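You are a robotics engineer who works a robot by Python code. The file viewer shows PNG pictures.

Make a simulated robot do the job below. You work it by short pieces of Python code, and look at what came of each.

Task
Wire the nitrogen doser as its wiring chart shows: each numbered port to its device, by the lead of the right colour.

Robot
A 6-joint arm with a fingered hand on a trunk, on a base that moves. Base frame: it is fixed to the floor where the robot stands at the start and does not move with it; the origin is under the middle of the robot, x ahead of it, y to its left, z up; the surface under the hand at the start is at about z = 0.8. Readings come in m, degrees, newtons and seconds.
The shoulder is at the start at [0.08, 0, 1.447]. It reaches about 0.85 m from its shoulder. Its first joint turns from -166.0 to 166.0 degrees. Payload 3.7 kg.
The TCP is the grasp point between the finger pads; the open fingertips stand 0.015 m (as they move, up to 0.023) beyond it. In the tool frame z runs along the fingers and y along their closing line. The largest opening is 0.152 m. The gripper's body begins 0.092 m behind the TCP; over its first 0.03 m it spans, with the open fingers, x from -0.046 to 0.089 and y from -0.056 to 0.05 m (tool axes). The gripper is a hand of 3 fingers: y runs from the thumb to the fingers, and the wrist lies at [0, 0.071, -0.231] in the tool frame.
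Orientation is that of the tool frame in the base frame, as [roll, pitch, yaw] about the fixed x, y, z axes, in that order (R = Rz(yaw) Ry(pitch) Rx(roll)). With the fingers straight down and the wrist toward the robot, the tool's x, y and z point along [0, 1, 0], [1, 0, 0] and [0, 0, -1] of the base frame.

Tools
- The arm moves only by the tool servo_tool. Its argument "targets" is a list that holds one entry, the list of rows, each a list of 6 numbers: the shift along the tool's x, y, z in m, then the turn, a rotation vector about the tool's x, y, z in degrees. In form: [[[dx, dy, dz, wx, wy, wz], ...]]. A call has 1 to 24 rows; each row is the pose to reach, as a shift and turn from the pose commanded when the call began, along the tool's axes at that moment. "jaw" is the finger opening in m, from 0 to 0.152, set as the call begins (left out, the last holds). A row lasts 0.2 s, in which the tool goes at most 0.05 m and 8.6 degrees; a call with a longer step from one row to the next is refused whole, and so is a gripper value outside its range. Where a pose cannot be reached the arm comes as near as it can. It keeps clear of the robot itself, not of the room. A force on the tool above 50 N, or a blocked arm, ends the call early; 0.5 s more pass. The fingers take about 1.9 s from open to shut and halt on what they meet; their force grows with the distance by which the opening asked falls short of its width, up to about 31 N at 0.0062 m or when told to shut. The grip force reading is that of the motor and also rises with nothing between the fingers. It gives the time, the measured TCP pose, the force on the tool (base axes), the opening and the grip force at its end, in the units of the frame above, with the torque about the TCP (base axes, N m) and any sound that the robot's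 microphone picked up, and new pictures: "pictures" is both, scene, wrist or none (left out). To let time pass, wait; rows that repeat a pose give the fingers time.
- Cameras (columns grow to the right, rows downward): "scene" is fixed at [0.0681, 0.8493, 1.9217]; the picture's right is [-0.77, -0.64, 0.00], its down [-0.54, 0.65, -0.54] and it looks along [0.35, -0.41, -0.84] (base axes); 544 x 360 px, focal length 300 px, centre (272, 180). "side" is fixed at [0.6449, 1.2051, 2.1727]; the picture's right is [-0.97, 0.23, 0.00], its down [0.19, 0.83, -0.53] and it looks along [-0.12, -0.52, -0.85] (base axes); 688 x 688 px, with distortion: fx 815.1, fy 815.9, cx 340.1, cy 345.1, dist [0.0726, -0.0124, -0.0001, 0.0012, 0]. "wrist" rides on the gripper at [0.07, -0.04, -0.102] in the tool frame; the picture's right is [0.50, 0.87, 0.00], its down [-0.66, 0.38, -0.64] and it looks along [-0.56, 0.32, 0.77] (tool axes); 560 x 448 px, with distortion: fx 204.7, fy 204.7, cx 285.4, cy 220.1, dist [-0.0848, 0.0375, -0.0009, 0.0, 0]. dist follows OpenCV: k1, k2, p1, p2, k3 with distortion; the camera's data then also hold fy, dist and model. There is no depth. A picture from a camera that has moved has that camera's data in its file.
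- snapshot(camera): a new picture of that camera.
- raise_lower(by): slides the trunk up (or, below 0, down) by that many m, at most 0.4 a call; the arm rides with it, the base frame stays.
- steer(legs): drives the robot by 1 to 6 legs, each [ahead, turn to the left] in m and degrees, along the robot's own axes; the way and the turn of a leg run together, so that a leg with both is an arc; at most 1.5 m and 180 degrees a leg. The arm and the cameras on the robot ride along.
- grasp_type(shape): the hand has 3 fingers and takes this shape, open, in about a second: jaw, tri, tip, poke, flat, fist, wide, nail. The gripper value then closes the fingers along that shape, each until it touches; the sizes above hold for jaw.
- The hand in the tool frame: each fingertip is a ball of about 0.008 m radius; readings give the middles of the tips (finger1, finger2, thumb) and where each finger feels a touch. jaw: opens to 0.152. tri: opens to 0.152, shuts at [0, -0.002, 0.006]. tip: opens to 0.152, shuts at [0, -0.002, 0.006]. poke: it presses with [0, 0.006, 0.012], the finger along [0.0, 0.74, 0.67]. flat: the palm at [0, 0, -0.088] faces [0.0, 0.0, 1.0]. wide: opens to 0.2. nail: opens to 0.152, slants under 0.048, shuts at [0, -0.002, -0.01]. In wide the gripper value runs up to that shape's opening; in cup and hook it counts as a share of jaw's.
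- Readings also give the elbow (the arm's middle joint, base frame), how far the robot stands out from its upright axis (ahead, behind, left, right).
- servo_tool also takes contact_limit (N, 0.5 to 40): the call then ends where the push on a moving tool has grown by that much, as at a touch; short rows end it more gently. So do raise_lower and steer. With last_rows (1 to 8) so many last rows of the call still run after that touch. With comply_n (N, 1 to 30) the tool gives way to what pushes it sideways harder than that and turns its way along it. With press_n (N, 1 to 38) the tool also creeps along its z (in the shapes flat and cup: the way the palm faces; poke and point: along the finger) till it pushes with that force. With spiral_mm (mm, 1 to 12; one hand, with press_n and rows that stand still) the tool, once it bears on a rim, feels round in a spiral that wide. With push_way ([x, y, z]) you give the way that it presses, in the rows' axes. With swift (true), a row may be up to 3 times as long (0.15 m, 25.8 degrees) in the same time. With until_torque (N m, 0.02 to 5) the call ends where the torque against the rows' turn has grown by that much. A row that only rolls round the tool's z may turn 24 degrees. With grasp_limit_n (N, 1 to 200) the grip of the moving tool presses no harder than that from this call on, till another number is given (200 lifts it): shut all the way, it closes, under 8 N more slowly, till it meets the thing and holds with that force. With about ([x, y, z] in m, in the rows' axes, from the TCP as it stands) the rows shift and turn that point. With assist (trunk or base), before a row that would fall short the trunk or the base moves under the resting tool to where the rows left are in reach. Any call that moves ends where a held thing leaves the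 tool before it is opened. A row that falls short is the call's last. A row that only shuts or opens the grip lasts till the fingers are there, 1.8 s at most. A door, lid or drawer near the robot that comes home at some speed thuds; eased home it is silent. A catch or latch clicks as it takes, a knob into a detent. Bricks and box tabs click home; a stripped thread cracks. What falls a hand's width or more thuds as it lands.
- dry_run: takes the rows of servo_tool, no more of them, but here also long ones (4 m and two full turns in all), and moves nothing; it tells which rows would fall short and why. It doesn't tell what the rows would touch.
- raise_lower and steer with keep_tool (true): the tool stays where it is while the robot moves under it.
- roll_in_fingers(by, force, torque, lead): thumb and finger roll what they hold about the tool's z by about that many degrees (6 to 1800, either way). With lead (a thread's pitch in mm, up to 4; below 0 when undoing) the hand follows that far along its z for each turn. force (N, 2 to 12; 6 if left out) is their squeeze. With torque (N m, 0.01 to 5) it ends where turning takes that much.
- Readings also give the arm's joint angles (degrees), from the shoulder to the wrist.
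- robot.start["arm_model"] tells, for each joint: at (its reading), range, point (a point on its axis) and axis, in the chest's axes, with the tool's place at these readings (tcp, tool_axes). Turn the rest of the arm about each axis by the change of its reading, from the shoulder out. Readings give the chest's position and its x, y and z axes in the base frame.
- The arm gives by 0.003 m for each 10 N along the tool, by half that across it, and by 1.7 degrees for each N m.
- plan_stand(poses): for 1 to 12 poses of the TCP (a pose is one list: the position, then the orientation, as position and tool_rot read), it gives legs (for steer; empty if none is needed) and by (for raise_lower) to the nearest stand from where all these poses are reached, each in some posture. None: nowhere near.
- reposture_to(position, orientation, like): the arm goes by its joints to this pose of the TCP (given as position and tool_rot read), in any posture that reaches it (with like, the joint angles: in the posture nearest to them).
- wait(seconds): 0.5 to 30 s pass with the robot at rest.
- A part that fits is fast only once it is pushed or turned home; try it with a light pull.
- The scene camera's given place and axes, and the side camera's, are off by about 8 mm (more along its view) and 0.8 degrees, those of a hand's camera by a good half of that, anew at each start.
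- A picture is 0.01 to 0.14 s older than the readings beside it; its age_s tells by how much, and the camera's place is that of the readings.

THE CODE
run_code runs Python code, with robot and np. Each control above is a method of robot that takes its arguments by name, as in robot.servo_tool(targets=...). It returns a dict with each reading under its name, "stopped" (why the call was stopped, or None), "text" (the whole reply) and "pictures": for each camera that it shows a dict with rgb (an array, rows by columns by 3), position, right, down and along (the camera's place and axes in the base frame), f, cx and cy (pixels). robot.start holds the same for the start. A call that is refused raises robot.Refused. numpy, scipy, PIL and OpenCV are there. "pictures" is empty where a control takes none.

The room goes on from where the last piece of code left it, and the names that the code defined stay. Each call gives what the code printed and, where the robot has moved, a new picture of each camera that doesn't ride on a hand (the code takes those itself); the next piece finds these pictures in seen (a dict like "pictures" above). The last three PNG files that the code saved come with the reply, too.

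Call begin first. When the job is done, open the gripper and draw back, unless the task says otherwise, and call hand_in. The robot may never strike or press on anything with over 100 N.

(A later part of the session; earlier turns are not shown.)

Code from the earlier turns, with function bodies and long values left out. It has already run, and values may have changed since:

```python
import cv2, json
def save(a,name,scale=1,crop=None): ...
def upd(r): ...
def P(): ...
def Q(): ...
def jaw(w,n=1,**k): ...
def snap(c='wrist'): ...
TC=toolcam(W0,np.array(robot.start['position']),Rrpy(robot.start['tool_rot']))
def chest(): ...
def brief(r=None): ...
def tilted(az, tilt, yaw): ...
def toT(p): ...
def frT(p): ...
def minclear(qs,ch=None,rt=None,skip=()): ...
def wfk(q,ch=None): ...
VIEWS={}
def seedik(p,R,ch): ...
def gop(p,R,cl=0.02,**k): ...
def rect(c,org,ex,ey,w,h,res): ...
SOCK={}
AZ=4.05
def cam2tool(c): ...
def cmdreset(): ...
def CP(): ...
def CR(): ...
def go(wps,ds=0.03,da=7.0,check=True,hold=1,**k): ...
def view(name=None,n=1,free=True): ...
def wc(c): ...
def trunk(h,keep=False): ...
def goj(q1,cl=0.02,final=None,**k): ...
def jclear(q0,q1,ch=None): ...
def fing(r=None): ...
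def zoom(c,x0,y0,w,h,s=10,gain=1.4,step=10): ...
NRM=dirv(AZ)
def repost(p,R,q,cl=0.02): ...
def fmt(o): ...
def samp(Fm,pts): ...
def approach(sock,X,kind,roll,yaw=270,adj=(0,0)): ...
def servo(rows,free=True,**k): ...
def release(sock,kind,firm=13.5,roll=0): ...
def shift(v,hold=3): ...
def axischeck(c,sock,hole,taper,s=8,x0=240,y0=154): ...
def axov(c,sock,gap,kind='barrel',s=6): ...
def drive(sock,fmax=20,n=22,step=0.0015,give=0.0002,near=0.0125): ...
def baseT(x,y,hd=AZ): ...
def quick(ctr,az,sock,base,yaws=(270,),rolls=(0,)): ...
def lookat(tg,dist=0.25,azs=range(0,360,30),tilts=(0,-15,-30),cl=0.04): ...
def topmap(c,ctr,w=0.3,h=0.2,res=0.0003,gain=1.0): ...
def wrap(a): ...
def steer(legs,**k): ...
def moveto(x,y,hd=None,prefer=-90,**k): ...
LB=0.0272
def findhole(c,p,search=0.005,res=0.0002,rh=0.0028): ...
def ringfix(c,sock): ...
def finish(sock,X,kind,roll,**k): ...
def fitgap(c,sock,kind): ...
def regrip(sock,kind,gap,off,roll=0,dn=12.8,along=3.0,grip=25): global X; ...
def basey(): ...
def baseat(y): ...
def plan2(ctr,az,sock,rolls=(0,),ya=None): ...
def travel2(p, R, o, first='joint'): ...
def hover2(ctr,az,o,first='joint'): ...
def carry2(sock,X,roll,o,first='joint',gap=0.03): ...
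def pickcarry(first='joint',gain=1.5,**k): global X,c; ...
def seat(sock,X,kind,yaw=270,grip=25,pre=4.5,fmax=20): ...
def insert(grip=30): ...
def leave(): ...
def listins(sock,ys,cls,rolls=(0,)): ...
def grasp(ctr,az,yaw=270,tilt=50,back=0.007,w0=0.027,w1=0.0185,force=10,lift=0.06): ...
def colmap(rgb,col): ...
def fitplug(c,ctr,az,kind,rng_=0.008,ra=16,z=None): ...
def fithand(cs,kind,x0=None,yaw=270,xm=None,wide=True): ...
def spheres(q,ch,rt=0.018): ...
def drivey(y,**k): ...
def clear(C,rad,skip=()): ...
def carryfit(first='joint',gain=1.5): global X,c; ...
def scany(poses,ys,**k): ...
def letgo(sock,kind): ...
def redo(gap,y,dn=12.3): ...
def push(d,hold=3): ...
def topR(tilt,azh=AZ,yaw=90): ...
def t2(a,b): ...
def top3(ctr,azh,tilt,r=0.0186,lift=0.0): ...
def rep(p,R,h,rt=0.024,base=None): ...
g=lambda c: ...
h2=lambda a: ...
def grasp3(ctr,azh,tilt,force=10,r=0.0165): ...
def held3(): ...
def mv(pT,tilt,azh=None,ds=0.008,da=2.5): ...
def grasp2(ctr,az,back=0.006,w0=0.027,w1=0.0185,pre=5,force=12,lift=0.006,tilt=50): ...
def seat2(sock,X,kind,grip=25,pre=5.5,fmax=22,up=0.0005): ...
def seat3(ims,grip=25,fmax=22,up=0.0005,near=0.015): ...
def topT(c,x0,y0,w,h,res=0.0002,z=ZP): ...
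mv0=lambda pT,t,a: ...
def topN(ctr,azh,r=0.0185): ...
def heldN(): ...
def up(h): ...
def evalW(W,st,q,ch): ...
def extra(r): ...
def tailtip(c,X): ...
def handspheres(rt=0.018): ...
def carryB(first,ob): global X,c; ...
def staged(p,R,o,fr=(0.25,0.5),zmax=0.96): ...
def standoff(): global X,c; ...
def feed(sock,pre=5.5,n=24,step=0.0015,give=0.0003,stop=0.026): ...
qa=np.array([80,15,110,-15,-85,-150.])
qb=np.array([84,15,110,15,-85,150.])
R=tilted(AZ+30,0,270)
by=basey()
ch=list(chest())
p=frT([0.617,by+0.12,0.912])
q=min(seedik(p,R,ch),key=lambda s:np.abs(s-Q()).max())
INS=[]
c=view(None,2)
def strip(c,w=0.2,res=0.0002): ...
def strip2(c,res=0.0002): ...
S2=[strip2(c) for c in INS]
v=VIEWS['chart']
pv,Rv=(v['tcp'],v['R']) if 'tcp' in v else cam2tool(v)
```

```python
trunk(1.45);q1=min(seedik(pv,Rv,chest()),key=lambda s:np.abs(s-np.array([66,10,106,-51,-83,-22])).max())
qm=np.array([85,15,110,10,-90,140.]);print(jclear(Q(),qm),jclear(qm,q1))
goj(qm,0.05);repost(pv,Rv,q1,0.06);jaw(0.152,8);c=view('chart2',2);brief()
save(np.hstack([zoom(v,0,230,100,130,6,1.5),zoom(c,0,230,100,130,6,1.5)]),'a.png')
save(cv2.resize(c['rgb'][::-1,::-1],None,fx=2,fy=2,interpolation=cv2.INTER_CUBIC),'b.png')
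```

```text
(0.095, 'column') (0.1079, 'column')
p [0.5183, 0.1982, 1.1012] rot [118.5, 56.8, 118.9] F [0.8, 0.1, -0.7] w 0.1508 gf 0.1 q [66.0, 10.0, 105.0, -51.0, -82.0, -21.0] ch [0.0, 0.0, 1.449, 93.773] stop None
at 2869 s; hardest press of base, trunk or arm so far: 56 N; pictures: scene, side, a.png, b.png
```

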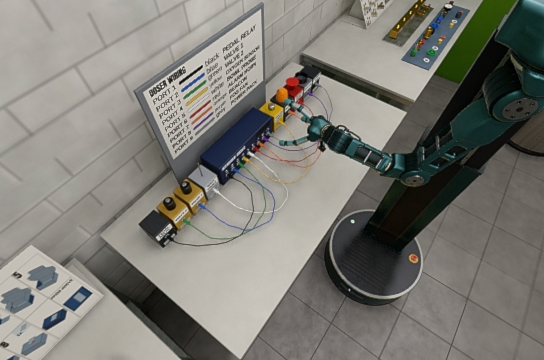

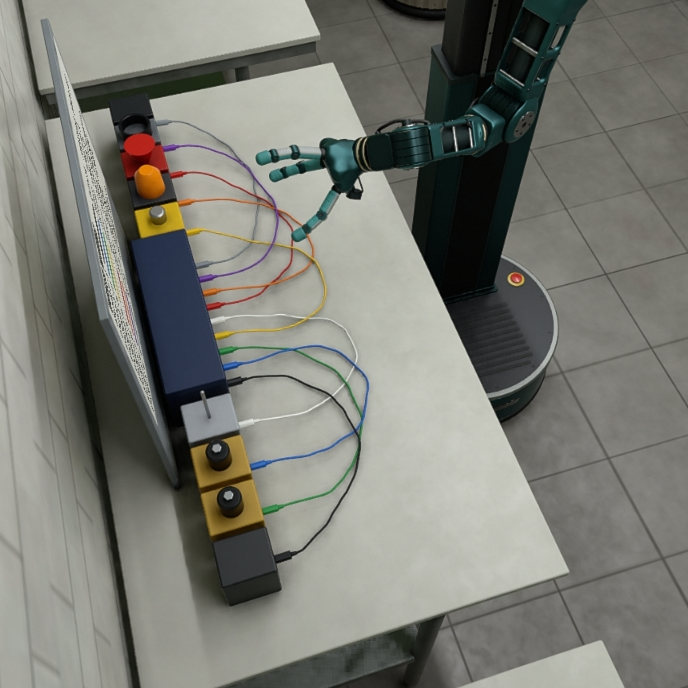

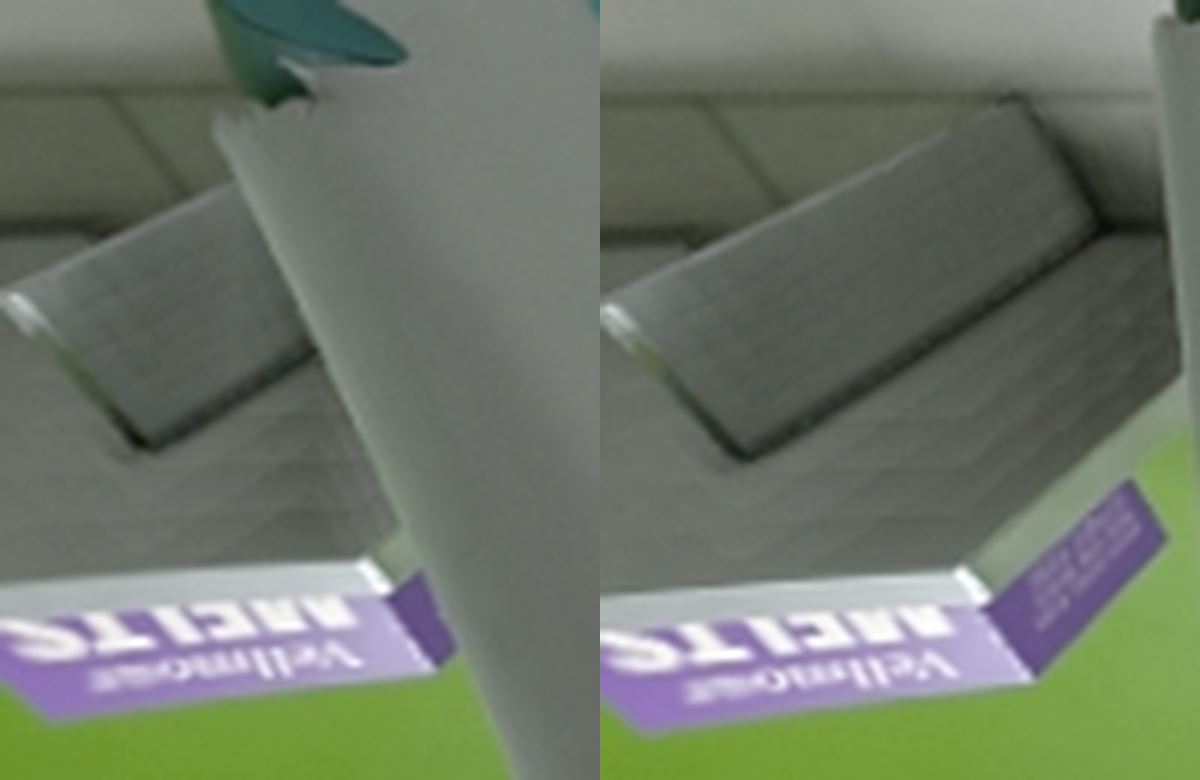

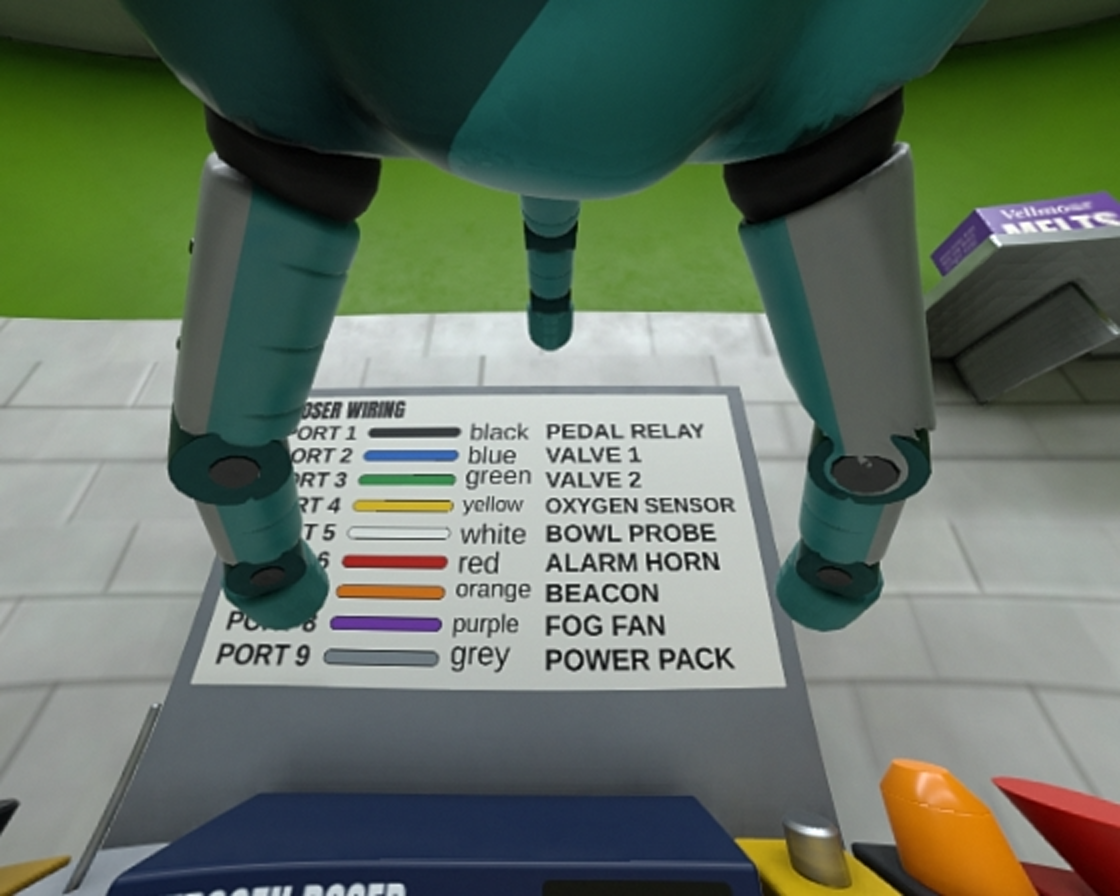

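```python
goj(np.array([55,0,120,-51,-80,-22.]),0.05);upd(robot.wait(seconds=3));brief();fing();print(toT(P()))
save(zoom(snap('side'),100,80,300,540,2,1.0),'a.png')
```

```text
p [0.4422, 0.2664, 1.1358] rot [107.5, 58.0, 122.7] F [0.2, 0.1, -0.4] w 0.1508 gf 0.0 q [55.0, 0.0, 120.0, -51.0, -80.0, -22.0] ch [0.0, 0.0, 1.449, 93.773] stop None
w 0.1508 gf 0.0 r [83.8 84.1 84.9] z [5.9 6.1 6.4] F [0.05, 0.1, 0.11] {}
[0.4599 0.2345 1.1358]
at 2873 s; hardest press of base, trunk or arm so far: 56 N; pictures: scene, side, a.png
```

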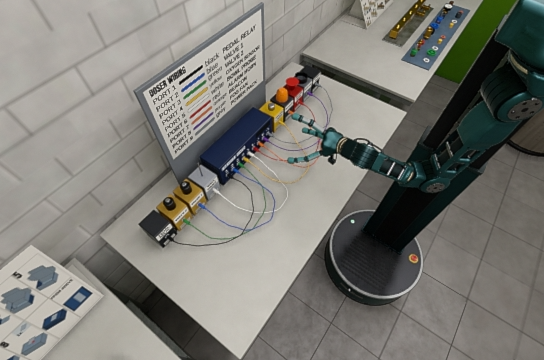

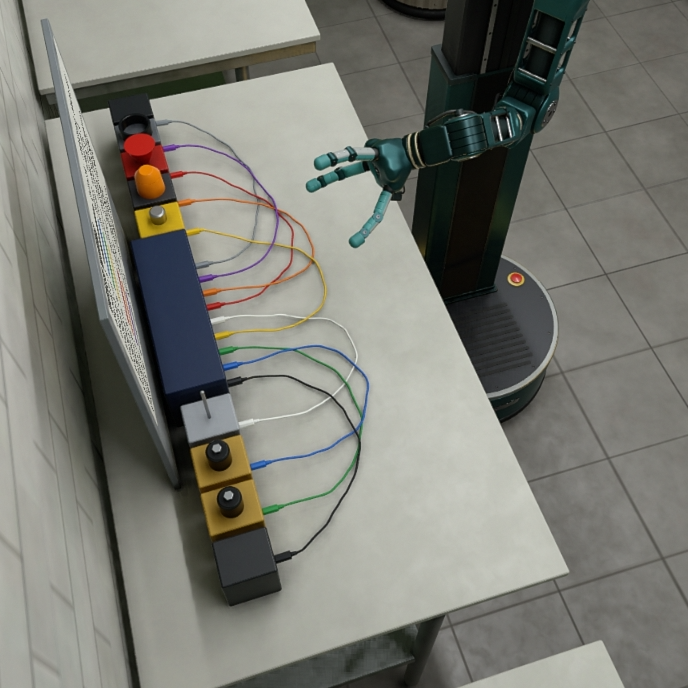

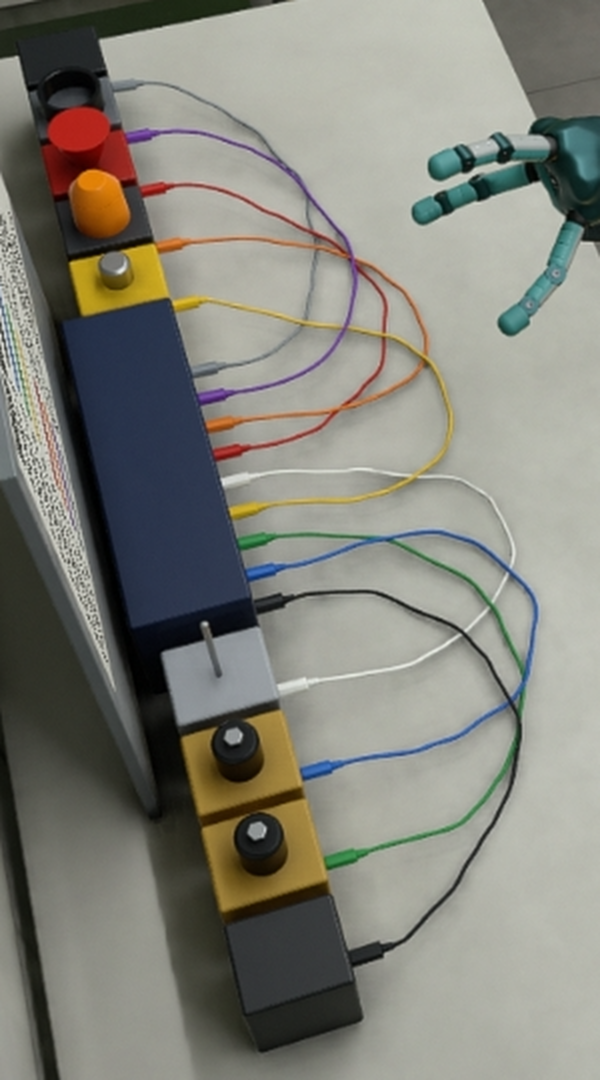

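Request:
hand_in()

```text
Handed in.
```

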